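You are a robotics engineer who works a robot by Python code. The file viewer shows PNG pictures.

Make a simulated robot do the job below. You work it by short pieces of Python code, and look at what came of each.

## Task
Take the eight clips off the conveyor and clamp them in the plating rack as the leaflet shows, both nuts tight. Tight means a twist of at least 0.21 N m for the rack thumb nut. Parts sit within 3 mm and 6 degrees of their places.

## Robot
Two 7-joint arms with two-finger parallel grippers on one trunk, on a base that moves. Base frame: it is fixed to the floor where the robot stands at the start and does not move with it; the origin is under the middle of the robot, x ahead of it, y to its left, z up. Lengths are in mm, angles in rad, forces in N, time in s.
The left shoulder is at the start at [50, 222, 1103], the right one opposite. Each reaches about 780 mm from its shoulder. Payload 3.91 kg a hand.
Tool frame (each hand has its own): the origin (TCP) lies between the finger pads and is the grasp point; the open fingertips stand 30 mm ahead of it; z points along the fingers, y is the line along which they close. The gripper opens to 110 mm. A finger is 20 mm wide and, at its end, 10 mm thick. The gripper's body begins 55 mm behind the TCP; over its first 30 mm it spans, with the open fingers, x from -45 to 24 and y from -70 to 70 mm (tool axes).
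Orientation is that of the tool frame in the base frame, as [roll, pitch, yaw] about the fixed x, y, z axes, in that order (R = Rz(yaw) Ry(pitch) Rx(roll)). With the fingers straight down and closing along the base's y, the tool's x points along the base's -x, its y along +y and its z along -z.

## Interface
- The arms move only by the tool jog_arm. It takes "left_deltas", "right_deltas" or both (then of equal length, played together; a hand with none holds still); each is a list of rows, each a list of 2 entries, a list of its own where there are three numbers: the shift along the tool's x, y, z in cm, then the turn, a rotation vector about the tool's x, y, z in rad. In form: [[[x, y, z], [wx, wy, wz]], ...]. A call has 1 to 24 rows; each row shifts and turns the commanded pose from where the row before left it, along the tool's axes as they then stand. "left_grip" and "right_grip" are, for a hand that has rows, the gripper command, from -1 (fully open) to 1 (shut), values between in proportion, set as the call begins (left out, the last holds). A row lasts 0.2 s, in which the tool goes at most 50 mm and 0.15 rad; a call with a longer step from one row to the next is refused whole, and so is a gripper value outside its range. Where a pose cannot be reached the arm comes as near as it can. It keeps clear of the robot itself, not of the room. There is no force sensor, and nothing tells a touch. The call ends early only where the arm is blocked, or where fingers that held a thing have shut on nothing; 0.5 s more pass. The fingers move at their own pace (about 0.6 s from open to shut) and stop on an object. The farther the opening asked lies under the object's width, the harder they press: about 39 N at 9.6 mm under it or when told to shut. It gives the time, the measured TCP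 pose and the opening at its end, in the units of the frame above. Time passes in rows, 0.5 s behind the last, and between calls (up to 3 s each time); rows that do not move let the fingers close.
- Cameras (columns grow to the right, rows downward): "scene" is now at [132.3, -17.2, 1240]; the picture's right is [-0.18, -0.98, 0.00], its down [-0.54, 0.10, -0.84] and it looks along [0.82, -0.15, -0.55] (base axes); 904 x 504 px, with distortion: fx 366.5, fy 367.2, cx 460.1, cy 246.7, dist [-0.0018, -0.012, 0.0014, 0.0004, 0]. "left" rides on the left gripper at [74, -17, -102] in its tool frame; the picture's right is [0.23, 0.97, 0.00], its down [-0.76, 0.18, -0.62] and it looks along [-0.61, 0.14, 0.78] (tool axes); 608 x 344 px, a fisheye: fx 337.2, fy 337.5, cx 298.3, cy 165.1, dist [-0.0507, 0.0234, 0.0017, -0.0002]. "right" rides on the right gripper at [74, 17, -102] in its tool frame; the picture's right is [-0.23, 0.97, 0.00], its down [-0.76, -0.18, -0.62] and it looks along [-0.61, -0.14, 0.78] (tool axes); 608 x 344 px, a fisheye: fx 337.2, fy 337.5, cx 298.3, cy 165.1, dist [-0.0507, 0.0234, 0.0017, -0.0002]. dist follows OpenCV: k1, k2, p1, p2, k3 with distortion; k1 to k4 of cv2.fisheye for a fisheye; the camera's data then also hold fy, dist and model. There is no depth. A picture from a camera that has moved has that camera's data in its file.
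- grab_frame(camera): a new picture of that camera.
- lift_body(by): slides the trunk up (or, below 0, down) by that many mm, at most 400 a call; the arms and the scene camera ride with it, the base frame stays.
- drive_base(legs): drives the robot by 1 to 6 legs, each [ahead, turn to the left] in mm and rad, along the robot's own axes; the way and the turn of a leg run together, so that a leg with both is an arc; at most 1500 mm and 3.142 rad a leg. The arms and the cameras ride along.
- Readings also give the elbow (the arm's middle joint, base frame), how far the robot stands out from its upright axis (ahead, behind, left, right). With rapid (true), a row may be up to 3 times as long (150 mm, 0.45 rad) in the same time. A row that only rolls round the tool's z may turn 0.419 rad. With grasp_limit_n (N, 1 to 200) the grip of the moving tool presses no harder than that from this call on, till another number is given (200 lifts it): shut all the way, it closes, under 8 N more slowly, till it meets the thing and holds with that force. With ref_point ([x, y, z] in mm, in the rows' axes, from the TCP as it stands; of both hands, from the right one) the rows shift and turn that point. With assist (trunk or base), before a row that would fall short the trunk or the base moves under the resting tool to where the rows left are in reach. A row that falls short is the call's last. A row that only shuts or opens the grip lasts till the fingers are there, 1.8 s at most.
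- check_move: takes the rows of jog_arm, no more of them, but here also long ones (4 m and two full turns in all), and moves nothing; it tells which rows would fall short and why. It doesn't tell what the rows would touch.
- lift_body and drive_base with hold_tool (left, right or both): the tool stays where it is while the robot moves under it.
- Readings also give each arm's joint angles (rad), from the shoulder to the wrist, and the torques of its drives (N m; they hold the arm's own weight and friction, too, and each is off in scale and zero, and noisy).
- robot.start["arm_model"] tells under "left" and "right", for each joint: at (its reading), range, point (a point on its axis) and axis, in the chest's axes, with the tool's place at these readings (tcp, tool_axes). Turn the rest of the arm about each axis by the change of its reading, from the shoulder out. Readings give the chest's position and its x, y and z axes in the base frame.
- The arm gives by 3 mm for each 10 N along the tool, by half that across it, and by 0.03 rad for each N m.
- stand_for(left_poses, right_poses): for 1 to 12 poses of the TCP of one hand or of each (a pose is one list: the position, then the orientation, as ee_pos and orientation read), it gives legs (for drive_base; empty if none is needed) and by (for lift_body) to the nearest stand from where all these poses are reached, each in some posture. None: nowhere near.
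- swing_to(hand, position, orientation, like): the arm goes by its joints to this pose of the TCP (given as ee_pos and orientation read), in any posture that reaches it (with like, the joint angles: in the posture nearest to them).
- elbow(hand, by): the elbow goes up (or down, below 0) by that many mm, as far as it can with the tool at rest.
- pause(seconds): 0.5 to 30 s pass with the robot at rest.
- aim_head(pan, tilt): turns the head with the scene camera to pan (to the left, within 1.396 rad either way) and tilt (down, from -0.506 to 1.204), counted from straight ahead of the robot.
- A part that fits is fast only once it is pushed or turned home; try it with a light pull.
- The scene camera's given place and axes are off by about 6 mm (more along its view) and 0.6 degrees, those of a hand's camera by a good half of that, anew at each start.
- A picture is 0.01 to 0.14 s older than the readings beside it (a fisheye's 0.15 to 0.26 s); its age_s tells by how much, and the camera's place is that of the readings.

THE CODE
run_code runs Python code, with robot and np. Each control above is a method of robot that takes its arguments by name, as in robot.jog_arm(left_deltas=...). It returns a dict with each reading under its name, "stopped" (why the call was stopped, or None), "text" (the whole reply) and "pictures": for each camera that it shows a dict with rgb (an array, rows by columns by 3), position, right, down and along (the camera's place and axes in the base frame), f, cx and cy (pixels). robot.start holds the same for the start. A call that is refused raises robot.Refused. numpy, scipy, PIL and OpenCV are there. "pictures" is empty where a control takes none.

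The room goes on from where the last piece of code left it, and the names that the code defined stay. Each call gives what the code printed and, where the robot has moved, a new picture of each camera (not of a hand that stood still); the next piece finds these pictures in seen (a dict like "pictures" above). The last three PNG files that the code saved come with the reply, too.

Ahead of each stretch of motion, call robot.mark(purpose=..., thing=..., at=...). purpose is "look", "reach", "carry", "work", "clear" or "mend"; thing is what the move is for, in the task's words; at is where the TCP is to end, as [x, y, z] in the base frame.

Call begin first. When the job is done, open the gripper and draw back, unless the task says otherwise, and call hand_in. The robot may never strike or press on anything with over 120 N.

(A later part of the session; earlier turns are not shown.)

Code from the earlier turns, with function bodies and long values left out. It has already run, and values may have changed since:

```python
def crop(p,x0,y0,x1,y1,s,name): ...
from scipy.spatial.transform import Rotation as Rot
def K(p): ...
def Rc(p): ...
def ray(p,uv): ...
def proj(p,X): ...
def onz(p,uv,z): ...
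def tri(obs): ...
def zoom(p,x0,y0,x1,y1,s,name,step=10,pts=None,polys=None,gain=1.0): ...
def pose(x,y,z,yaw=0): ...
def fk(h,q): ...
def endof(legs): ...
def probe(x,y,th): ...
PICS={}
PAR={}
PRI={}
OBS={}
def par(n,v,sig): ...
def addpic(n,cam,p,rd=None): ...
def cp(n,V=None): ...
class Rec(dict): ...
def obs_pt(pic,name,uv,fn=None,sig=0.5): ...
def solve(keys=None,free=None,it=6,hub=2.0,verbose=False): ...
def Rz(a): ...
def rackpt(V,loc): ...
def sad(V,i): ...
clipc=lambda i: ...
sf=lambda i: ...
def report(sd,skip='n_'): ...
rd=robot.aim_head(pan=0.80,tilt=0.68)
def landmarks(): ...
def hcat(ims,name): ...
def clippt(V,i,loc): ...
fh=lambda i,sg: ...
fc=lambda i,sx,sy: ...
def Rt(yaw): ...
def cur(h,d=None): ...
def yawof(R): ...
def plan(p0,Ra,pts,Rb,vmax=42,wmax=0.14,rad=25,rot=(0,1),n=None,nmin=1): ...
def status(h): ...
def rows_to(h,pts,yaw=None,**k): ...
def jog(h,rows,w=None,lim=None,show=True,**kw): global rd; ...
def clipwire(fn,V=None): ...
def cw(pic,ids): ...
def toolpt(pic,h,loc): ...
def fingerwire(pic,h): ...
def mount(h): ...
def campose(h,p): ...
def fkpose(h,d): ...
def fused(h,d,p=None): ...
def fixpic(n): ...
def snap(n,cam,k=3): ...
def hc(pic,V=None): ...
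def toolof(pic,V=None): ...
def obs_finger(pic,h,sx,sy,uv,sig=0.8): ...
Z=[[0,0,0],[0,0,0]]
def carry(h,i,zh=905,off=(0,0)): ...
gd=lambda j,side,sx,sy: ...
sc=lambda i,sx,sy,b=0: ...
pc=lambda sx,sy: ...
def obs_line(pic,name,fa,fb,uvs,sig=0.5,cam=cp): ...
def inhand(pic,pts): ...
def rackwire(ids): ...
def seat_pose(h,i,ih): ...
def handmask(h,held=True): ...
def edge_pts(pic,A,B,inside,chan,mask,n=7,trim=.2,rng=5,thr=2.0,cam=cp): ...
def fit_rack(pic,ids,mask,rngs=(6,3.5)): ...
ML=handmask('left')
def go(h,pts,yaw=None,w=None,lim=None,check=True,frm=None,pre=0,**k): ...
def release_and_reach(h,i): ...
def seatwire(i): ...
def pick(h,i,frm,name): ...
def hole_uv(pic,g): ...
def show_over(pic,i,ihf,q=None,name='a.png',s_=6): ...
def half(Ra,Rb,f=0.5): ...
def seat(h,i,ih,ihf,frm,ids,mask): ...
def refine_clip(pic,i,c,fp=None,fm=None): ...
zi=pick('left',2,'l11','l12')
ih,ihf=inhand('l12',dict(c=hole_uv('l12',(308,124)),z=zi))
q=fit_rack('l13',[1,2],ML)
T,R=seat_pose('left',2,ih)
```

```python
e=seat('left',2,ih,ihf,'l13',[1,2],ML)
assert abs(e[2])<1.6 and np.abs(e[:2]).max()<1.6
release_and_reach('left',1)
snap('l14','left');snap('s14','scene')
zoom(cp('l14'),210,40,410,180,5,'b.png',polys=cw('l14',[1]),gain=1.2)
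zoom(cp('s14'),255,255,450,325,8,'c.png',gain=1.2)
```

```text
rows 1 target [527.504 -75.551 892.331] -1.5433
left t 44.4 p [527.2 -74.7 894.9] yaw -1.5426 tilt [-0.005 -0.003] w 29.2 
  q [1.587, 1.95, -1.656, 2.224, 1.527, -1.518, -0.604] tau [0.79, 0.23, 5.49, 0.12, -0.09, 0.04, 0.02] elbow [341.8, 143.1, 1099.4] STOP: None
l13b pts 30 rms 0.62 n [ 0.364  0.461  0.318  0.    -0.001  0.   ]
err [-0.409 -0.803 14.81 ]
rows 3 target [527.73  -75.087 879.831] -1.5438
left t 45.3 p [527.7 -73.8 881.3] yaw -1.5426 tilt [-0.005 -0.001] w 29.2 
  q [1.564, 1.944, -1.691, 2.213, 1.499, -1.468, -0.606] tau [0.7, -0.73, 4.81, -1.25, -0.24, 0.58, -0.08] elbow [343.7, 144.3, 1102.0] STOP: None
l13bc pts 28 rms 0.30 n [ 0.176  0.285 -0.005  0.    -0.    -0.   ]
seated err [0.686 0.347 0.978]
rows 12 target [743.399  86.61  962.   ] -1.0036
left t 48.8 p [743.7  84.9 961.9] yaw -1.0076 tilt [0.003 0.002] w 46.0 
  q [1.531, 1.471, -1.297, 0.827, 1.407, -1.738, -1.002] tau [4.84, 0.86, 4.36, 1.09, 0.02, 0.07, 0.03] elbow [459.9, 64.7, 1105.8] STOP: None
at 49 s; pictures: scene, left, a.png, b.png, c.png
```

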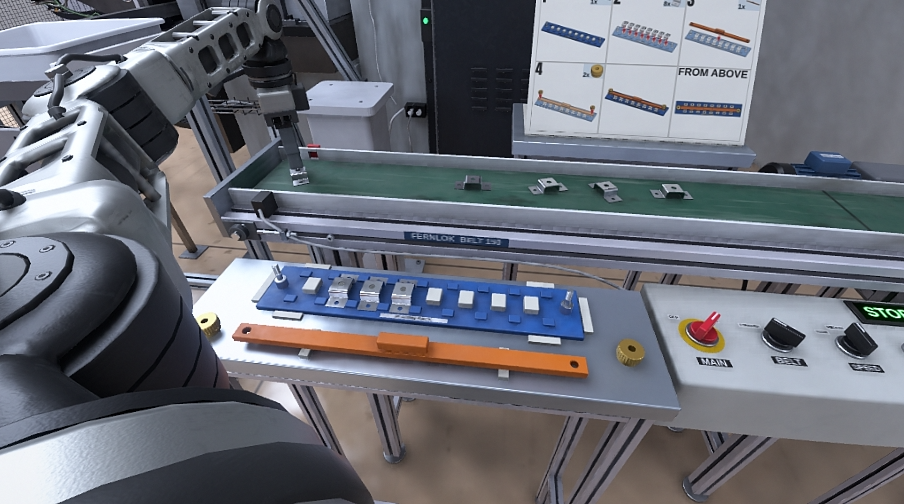

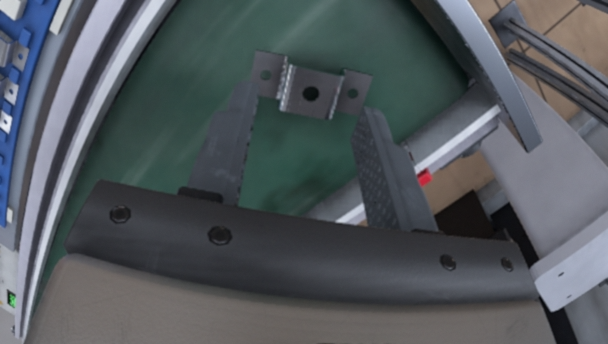

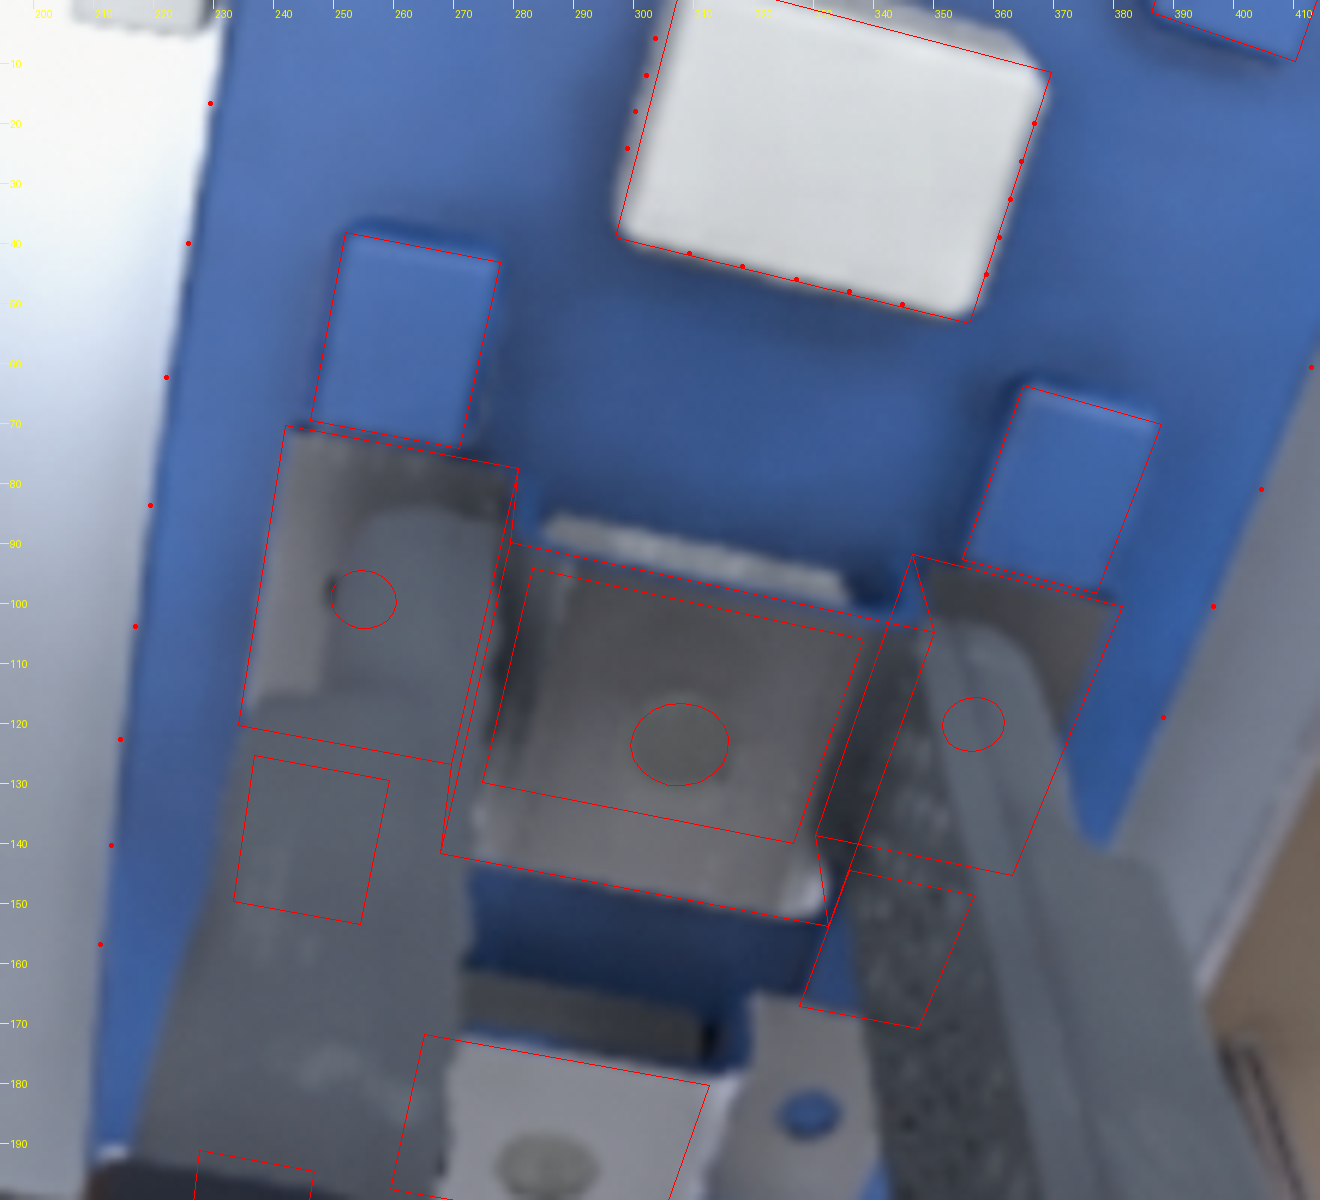

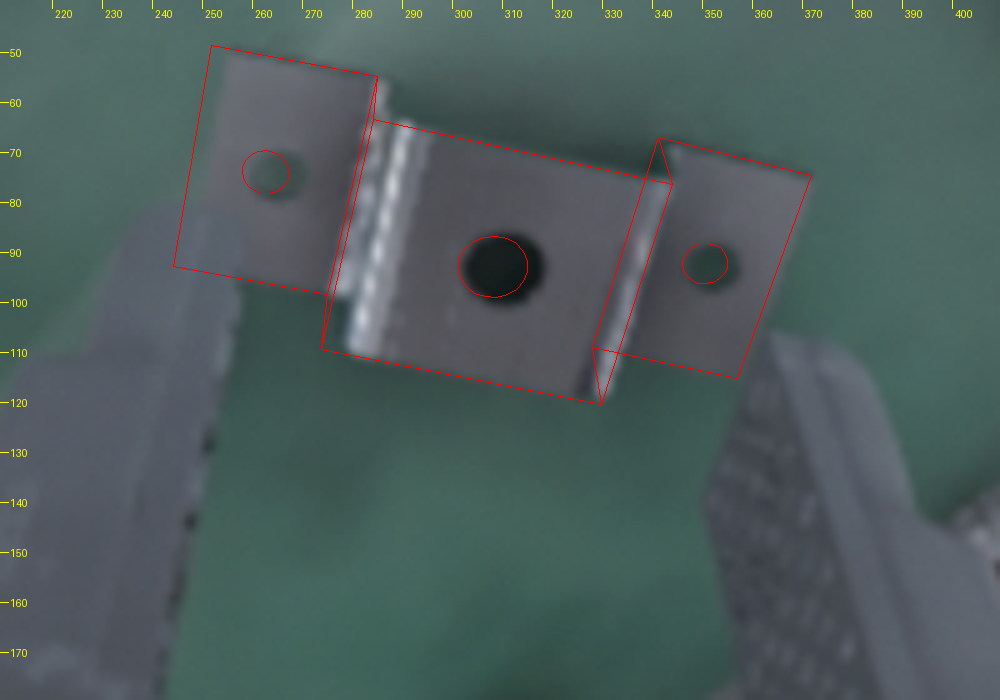

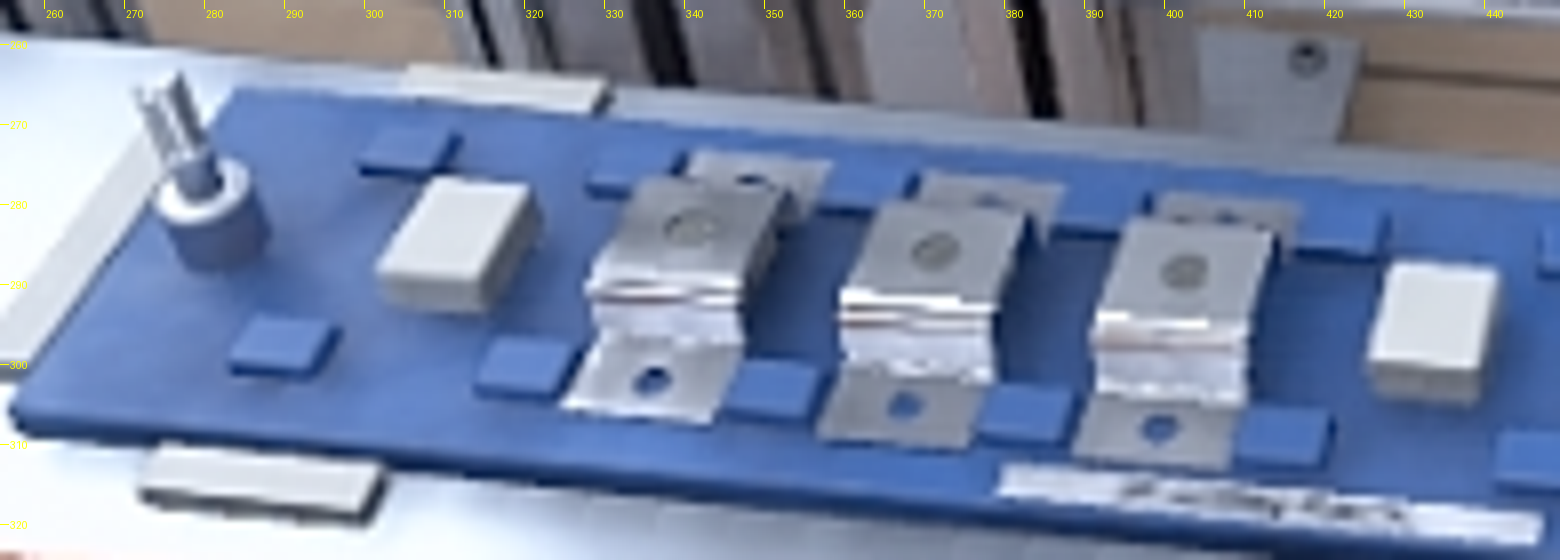

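```python
refine_clip('l14',1,(310.4,93.4),(352.6,93.1),(264.8,74.6))
zi=pick('left',1,'l14','l15')
ih,ihf=inhand('l15',dict(c=hole_uv('l15',(308,124)),z=zi))
carry('left',1,zh=878+zi,off=ih[:2])
snap('l16','left');q=fit_rack('l16',[1],ML);T,R=seat_pose('left',1,ih);print(T,toolof('l16')[0]-T)
show_over('l16',1,ihf,q,s_=7);zoom(cp('l15'),220,55,400,165,5,'b.png',polys=[proj(hc('l15'),o) for o in clipwire(ihf)])
```

```text
[743.882  86.755  -1.005] [913.606] [-4.489  0.116 -1.817  0.006 -0.002 -0.003] [-0.444 -0.161 -0.035 -0.     0.001  0.   ]
rows 2 target [743.882  86.755 933.906] -1.0052
left t 49.8 p [745.4  86.8 933.5] yaw -1.0076 tilt [0.004 0.002] w 46.0 
  q [1.445, 1.477, -1.326, 0.822, 1.478, -1.648, -1.004] tau [5.83, 1.73, 4.5, 0.43, -0.04, -0.09, 0.01] elbow [456.9, 65.6, 1101.4] STOP: None
left t 50.7 p [745.3  86.8 933.7] yaw -1.0076 tilt [0.003 0.002] w 29.4 
  q [1.447, 1.477, -1.326, 0.822, 1.478, -1.649, -1.004] tau [5.13, 1.86, 4.58, 0.32, -0.03, -0.07, 0.01] elbow [456.9, 65.6, 1101.4] STOP: None
hole [308.06  121.885] [16.3 19.4]
inhand [ 0.973 -0.227 20.112  0.     0.     0.   ] [0. 0. 0. 0. 0. 0.]
rows 11 target [526.766 -31.432 898.112] -1.5453
left t 53.4 p [527.9 -31.3 898.7] yaw -1.5416 tilt [-0.004  0.001] w 29.0 
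  q [1.604, 2.065, -1.641, 2.175, 1.536, -1.548, -0.768] tau [0.19, -0.15, 5.81, 0.13, 0.05, -0.13, 0.04] elbow [307.6, 155.5, 1097.8] STOP: None
l16 pts 19 rms 0.67 n [ 0.033  0.2    0.607  0.001  0.    -0.   ]
[526.766 -31.432 880.575] [ 1.906 -0.953 18.88 ]
at 53 s; pictures: scene, left, a.png, b.png
```

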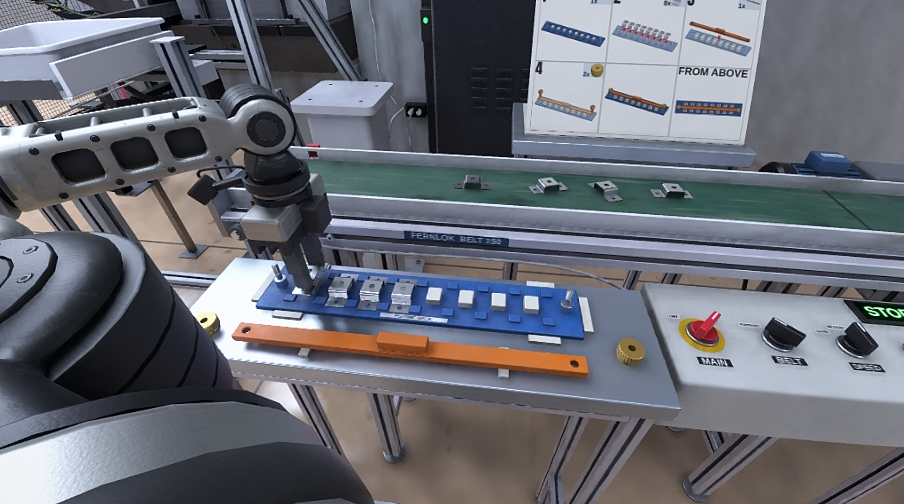

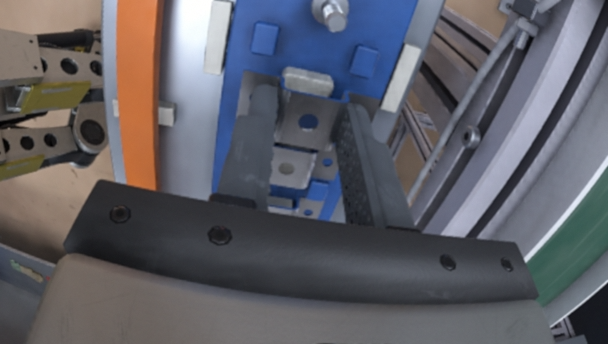

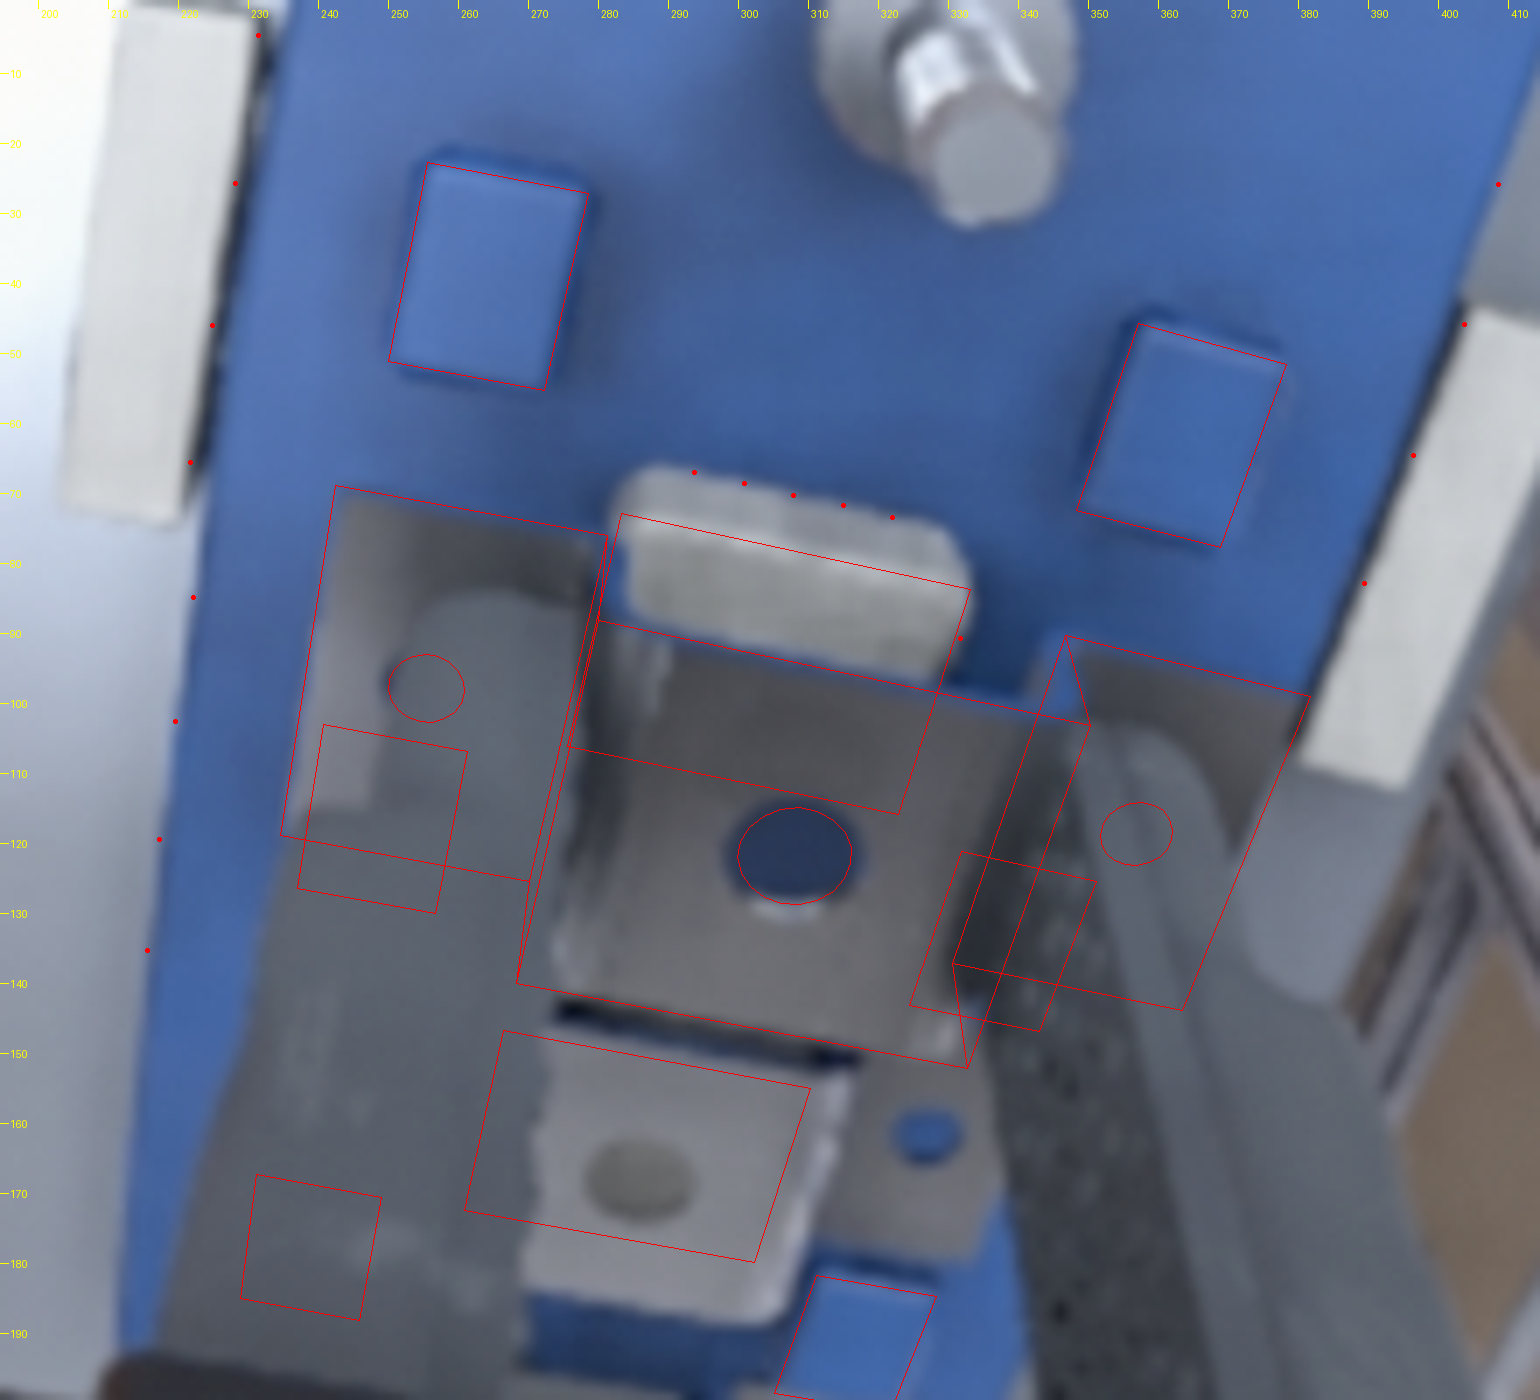

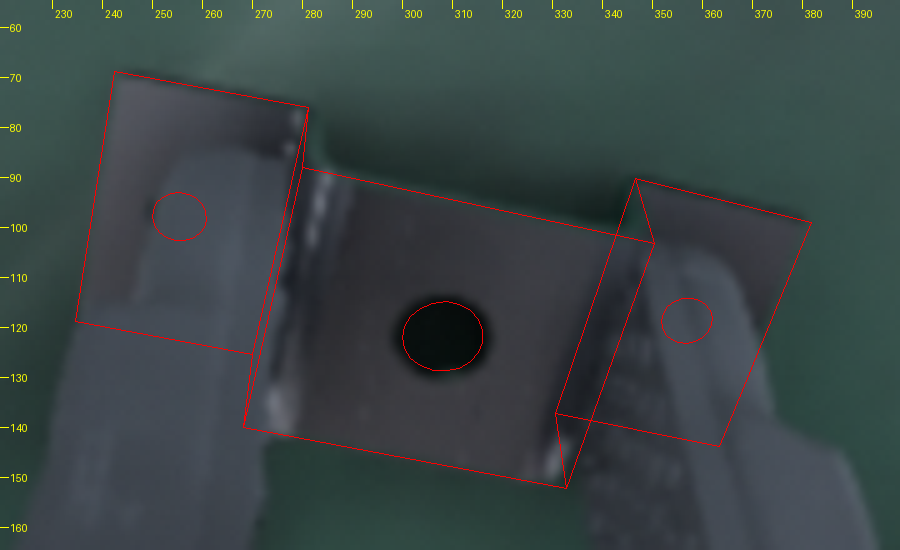

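```python
e=seat('left',1,ih,ihf,'l16',[1],ML)
for k in [k for k in OBS if k[0] in ('l16','l16b','l16bc') and k[1].startswith('Ep')]: del OBS[k]
show_over('l16b',1,ihf,None,'b.png',6)
```

```text
rows 1 target [527.147 -31.623 893.075] -1.5441
left t 54.1 p [526.7 -32.7 893.6] yaw -1.5386 tilt [-0.004  0.001] w 29.0 
  q [1.597, 2.068, -1.656, 2.178, 1.527, -1.527, -0.766] tau [-0.39, -0.69, 5.4, -0.04, -0.11, 0.06, 0.03] elbow [309.7, 155.7, 1095.2] STOP: None
l16b pts 18 rms 0.61 n [ 0.637 -0.911  0.282 -0.001 -0.    -0.   ]
err [ 0.803 -0.351 12.238]
rows 2 target [526.926 -31.502 880.575] -1.5429
left t 54.8 p [525.4 -31.2 881.5] yaw -1.5436 tilt [-0.003 -0.001] w 29.0 
  q [1.581, 2.068, -1.693, 2.178, 1.504, -1.484, -0.766] tau [-0.76, 0.28, 5.23, 0.14, -0.07, -0.03, -0.08] elbow [308.6, 154.2, 1099.0] STOP: None
l16bc pts 14 rms 0.65 n [ 0.751 -0.255  0.34  -0.    -0.    -0.   ]
seated err [0.479 0.104 0.973]
at 55 s; pictures: scene, left, a.png, b.png
```

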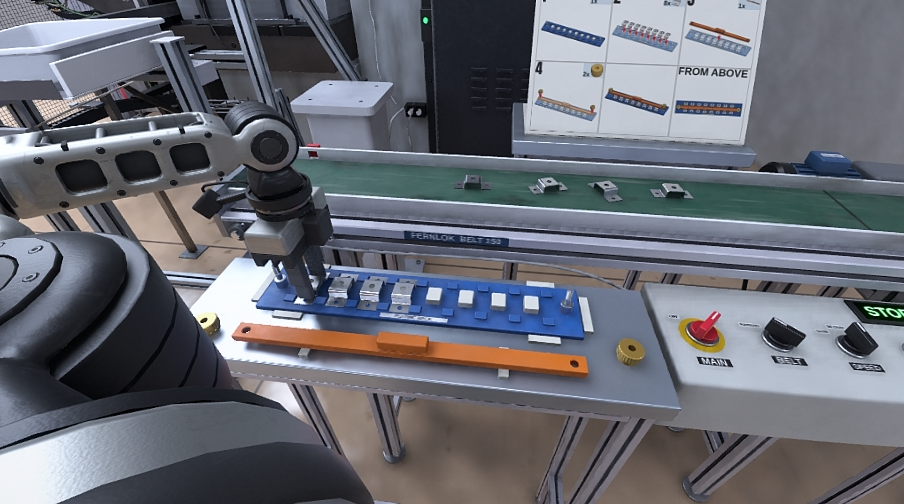

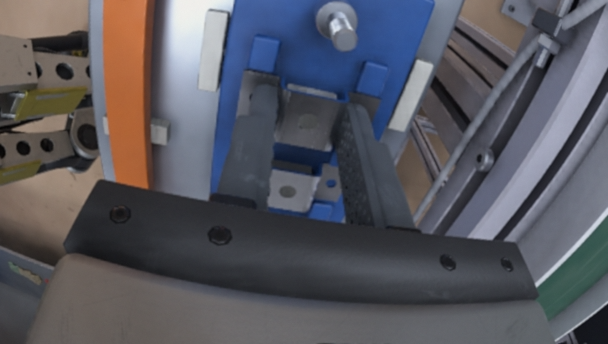

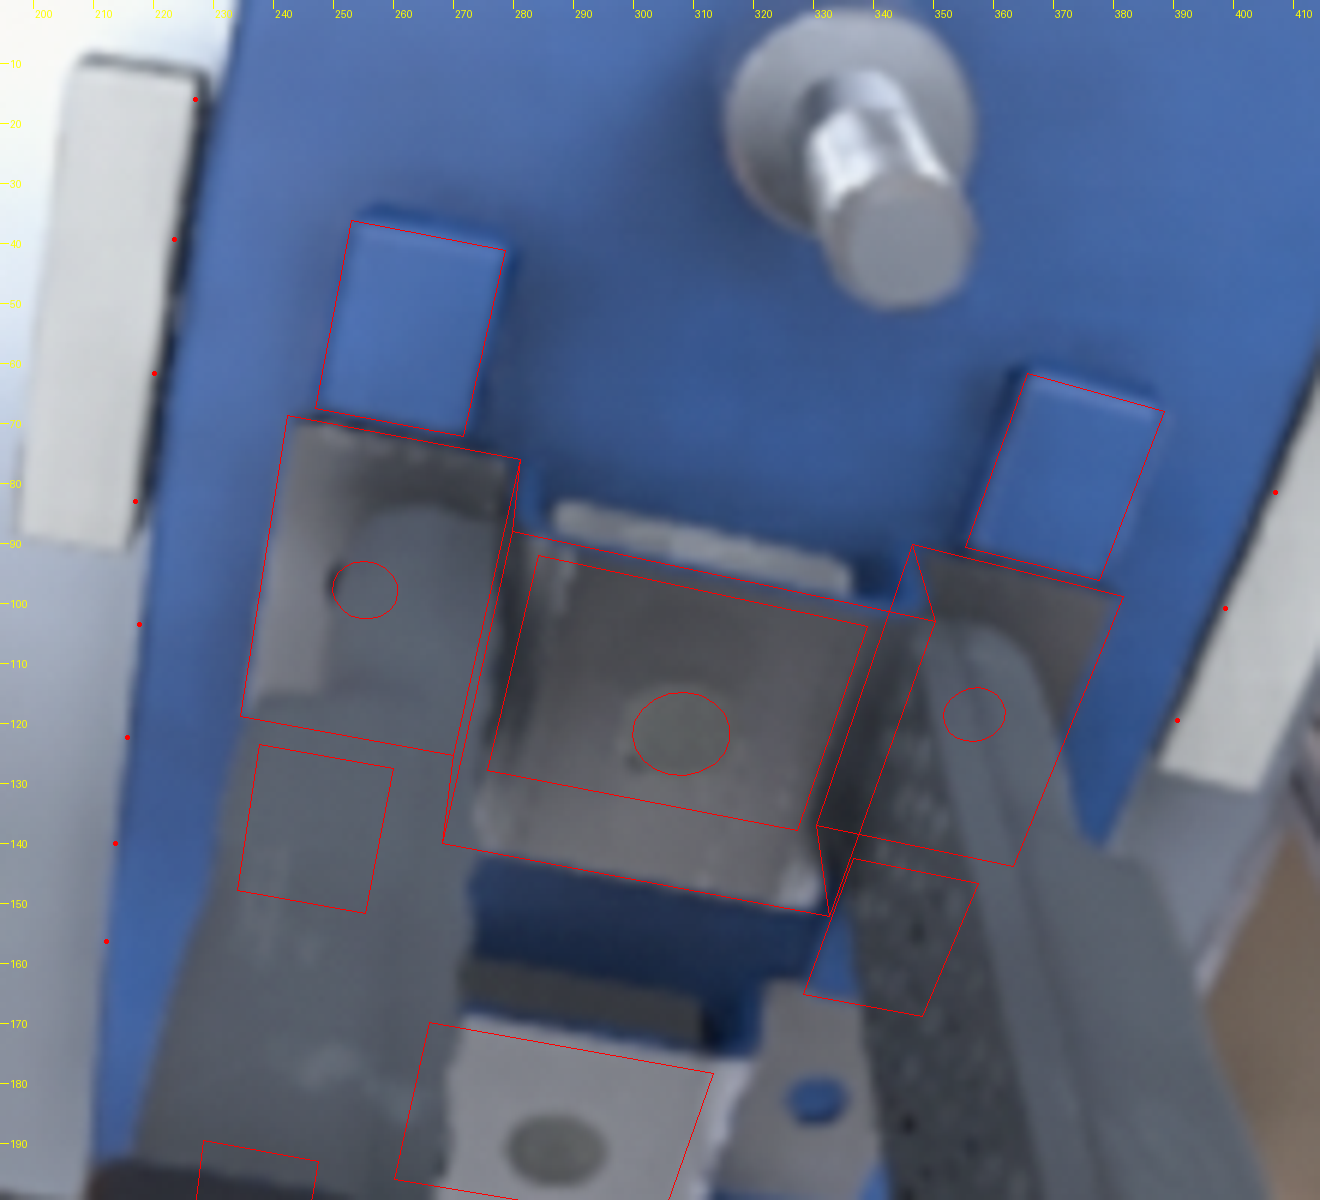

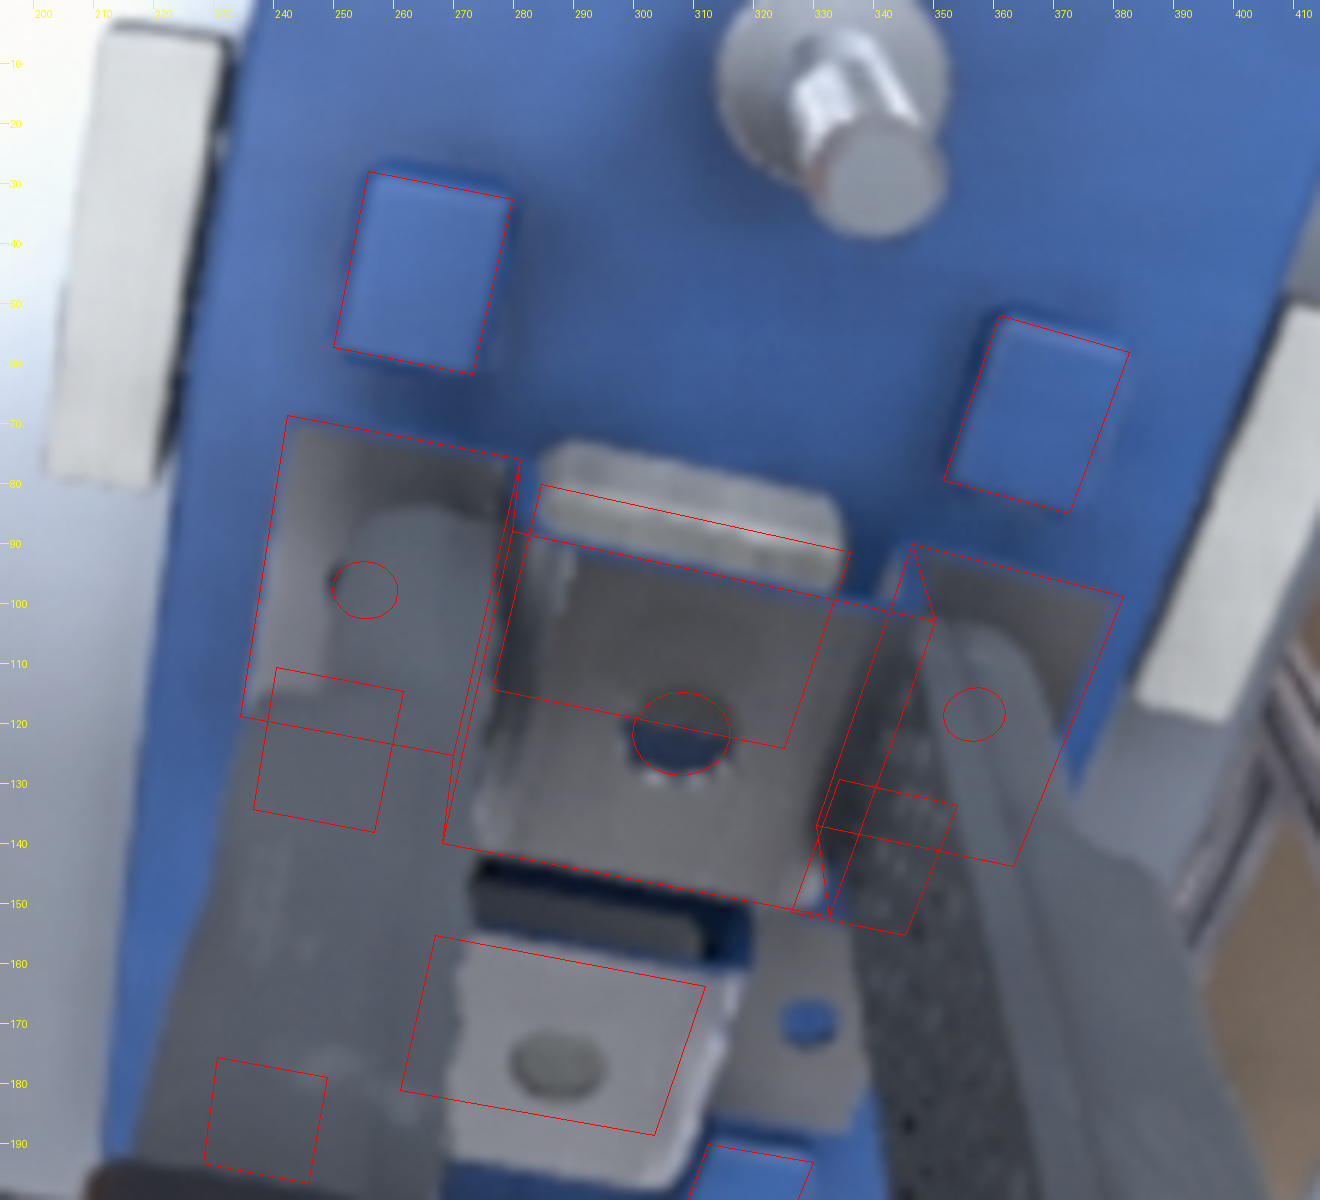

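```python
p,R=fused('left',rd)
robot.mark(purpose="clear",thing="clip",at=[442,76,965])
jog('left',[Z],w=50,show=False)
go('left',[[p[0],p[1],960],[442,76,965]],0.85,rad=45,rot=(0.15,1),wmax=0.148)
snap('l17','left');snap('s17','scene')
zoom(cp('l17'),0,0,400,230,4.5,'a.png',pts=proj(cp('l17'),landmarks()),gain=1.1)
```

```text
rows 22 target [442.  76. 965.] 0.8500
left t 60.1 p [440.5  75.1 964.1] yaw 0.8466 tilt [ 0.003 -0.003] w 50.2 
  q [1.538, 2.553, -1.372, 2.217, 1.705, -1.693, 1.187] tau [-5.31, 0.43, 5.43, -1.73, 0.03, 0.09, 0.02] elbow [165.0, 153.2, 1115.6] STOP: None
at 60 s; pictures: scene, left, a.png
```

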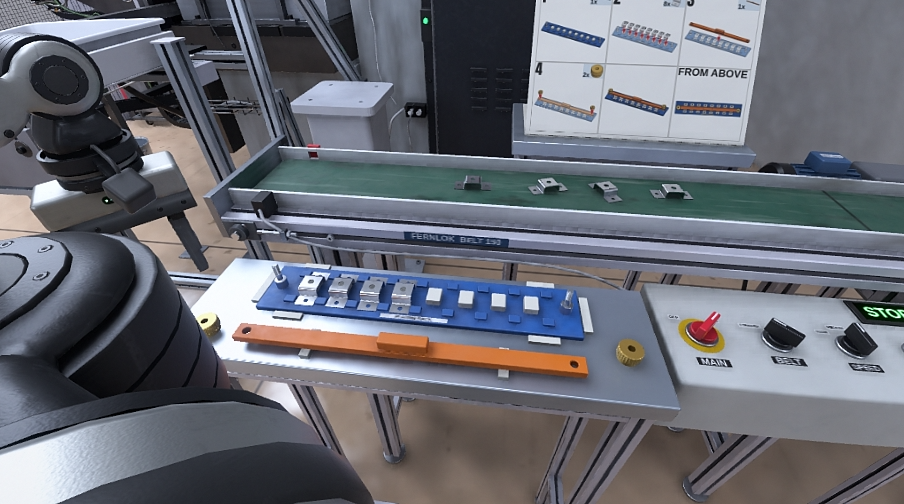

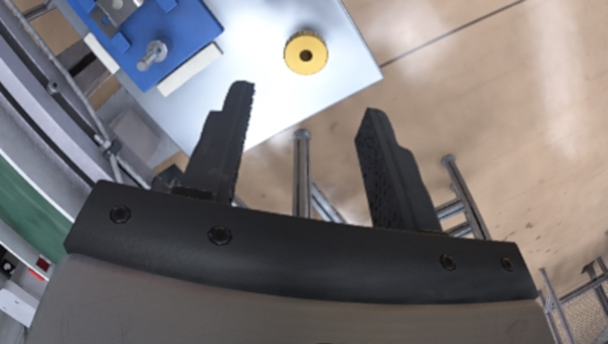

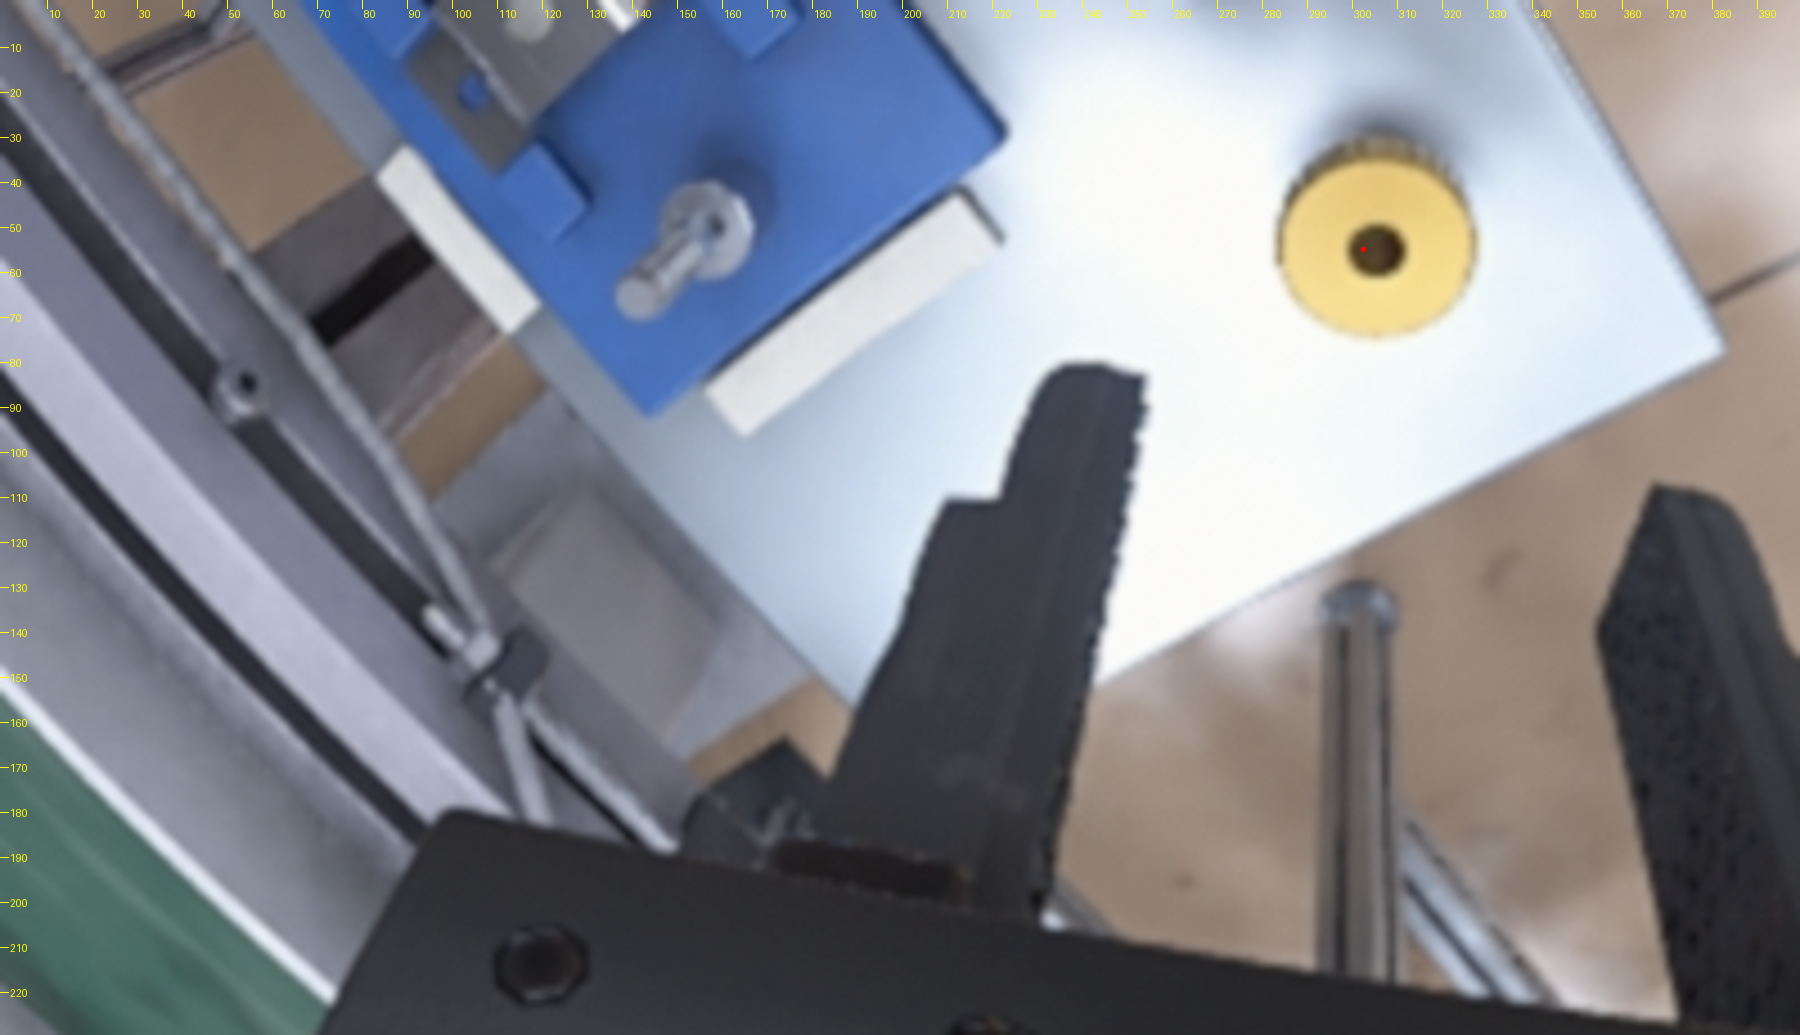

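```python
robot.mark(purpose="reach",thing="clips on the conveyor",at=[403,-254,1173])
rd=robot.drive_base(legs=[[0,1.295]],hold_tool='left')
print(rd['text'])
rd=robot.aim_head(pan=-0.55,tilt=0.68)
```

```text
time_s: 71.3
left_ee_pos: [436.9, 80.3, 963.3]
left_orientation: [-3.137, -0.002, -2.282]
left_width: 50.2
left_joint angles: [1.545, 0.288, -1.349, 1.276, 1.487, -1.763, 1.194]
left_joint torques: [14.76, -0.38, 5.74, 0.39, 0.04, -0.1, 0.02]
left_elbow: [159.3, 155.9, 1098.2]
right_ee_pos: [403.1, -247.8, 1174.3]
right_orientation: [-3.14, -0.001, -2.5]
right_width: 110.0
right_joint angles: [2.154, 0.819, -1.276, 1.972, -0.857, 2.016, -1.756]
right_joint torques: [8.8, -1.8, 4.0, -2.99, 0.11, -0.01, -0.02]
right_elbow: [499.5, -484.4, 1226.3]
trunk travel left (down, up): [-345.0, 137.0]
robot x, y, heading: [62.0, -275.8, 0.643]
stands out: [563.0, 293.0, 357.0, 492.0]
chest position: [62.7, -279.0, 1102.8]
chest axes: [[0.8005, 0.5994, 0.0], [-0.5994, 0.8005, -0.0001], [0.0, 0.0, 1.0]]
head pan, tilt: [0.799, 0.679]
at 73 s; pictures: scene, right, left
```

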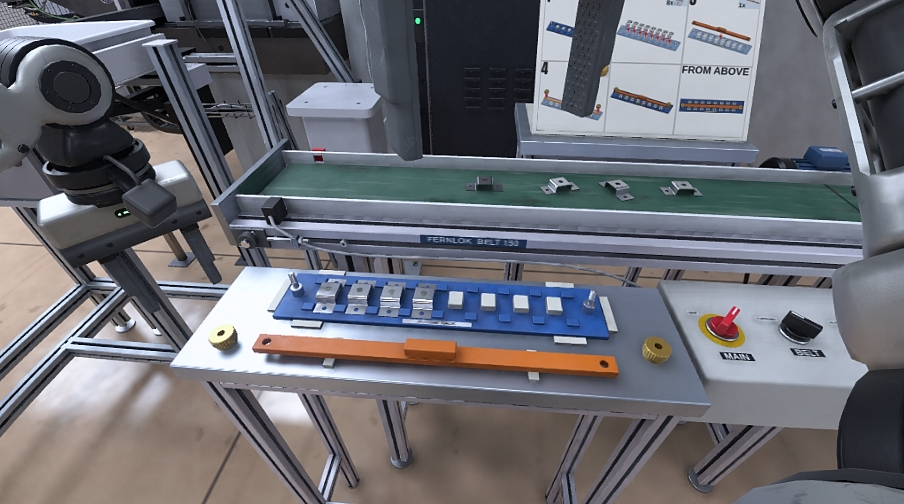

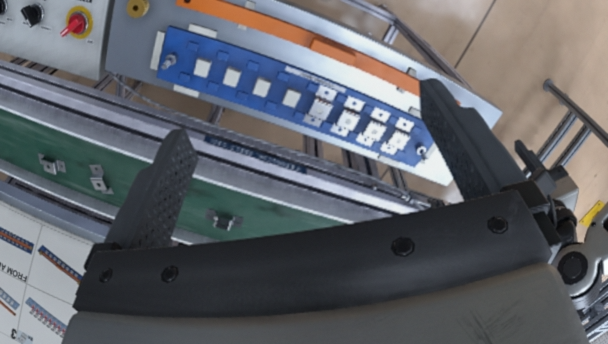

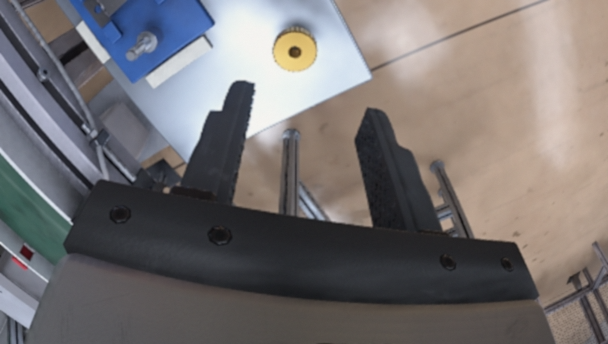

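```python
snap('s18','scene');snap('r18','right');snap('l18','left')
c=PAR['clip5']
robot.mark(purpose="reach",thing="clip",at=[c[0],c[1],934])
go('right',[[c[0]-12,c[1],1005],[c[0],c[1],965]],c[2],w=46,rad=60)
snap('r19','right');snap('s19','scene')
zoom(cp('r19'),200,40,400,180,7,'a.png',polys=cw('r19',[5])+fingerwire('r19','right'),gain=1.3)
zoom(cp('r18'),20,0,460,240,4,'b.png',pts=proj(cp('r18'),landmarks()),gain=1.2)
zoom(cp('s19'),200,260,690,390,3.8,'c.png',pts=proj(cp('s19'),landmarks()),gain=1.1)
```

```text
rows 13 target [ 757.849 -231.566  965.   ] 0.0815
right t 76.2 p [ 756.7 -233.3  964.7] yaw 0.0826 tilt [ 0.001 -0.003] w 46.1 
  q [1.768, 0.651, -1.843, 0.768, -1.356, 1.583, -2.485] tau [14.94, -1.27, 4.14, -1.13, 0.05, -0.1, -0.04] elbow [531.2, -414.8, 1146.8] STOP: None
at 76 s; pictures: scene, right, a.png, b.png, c.png
```

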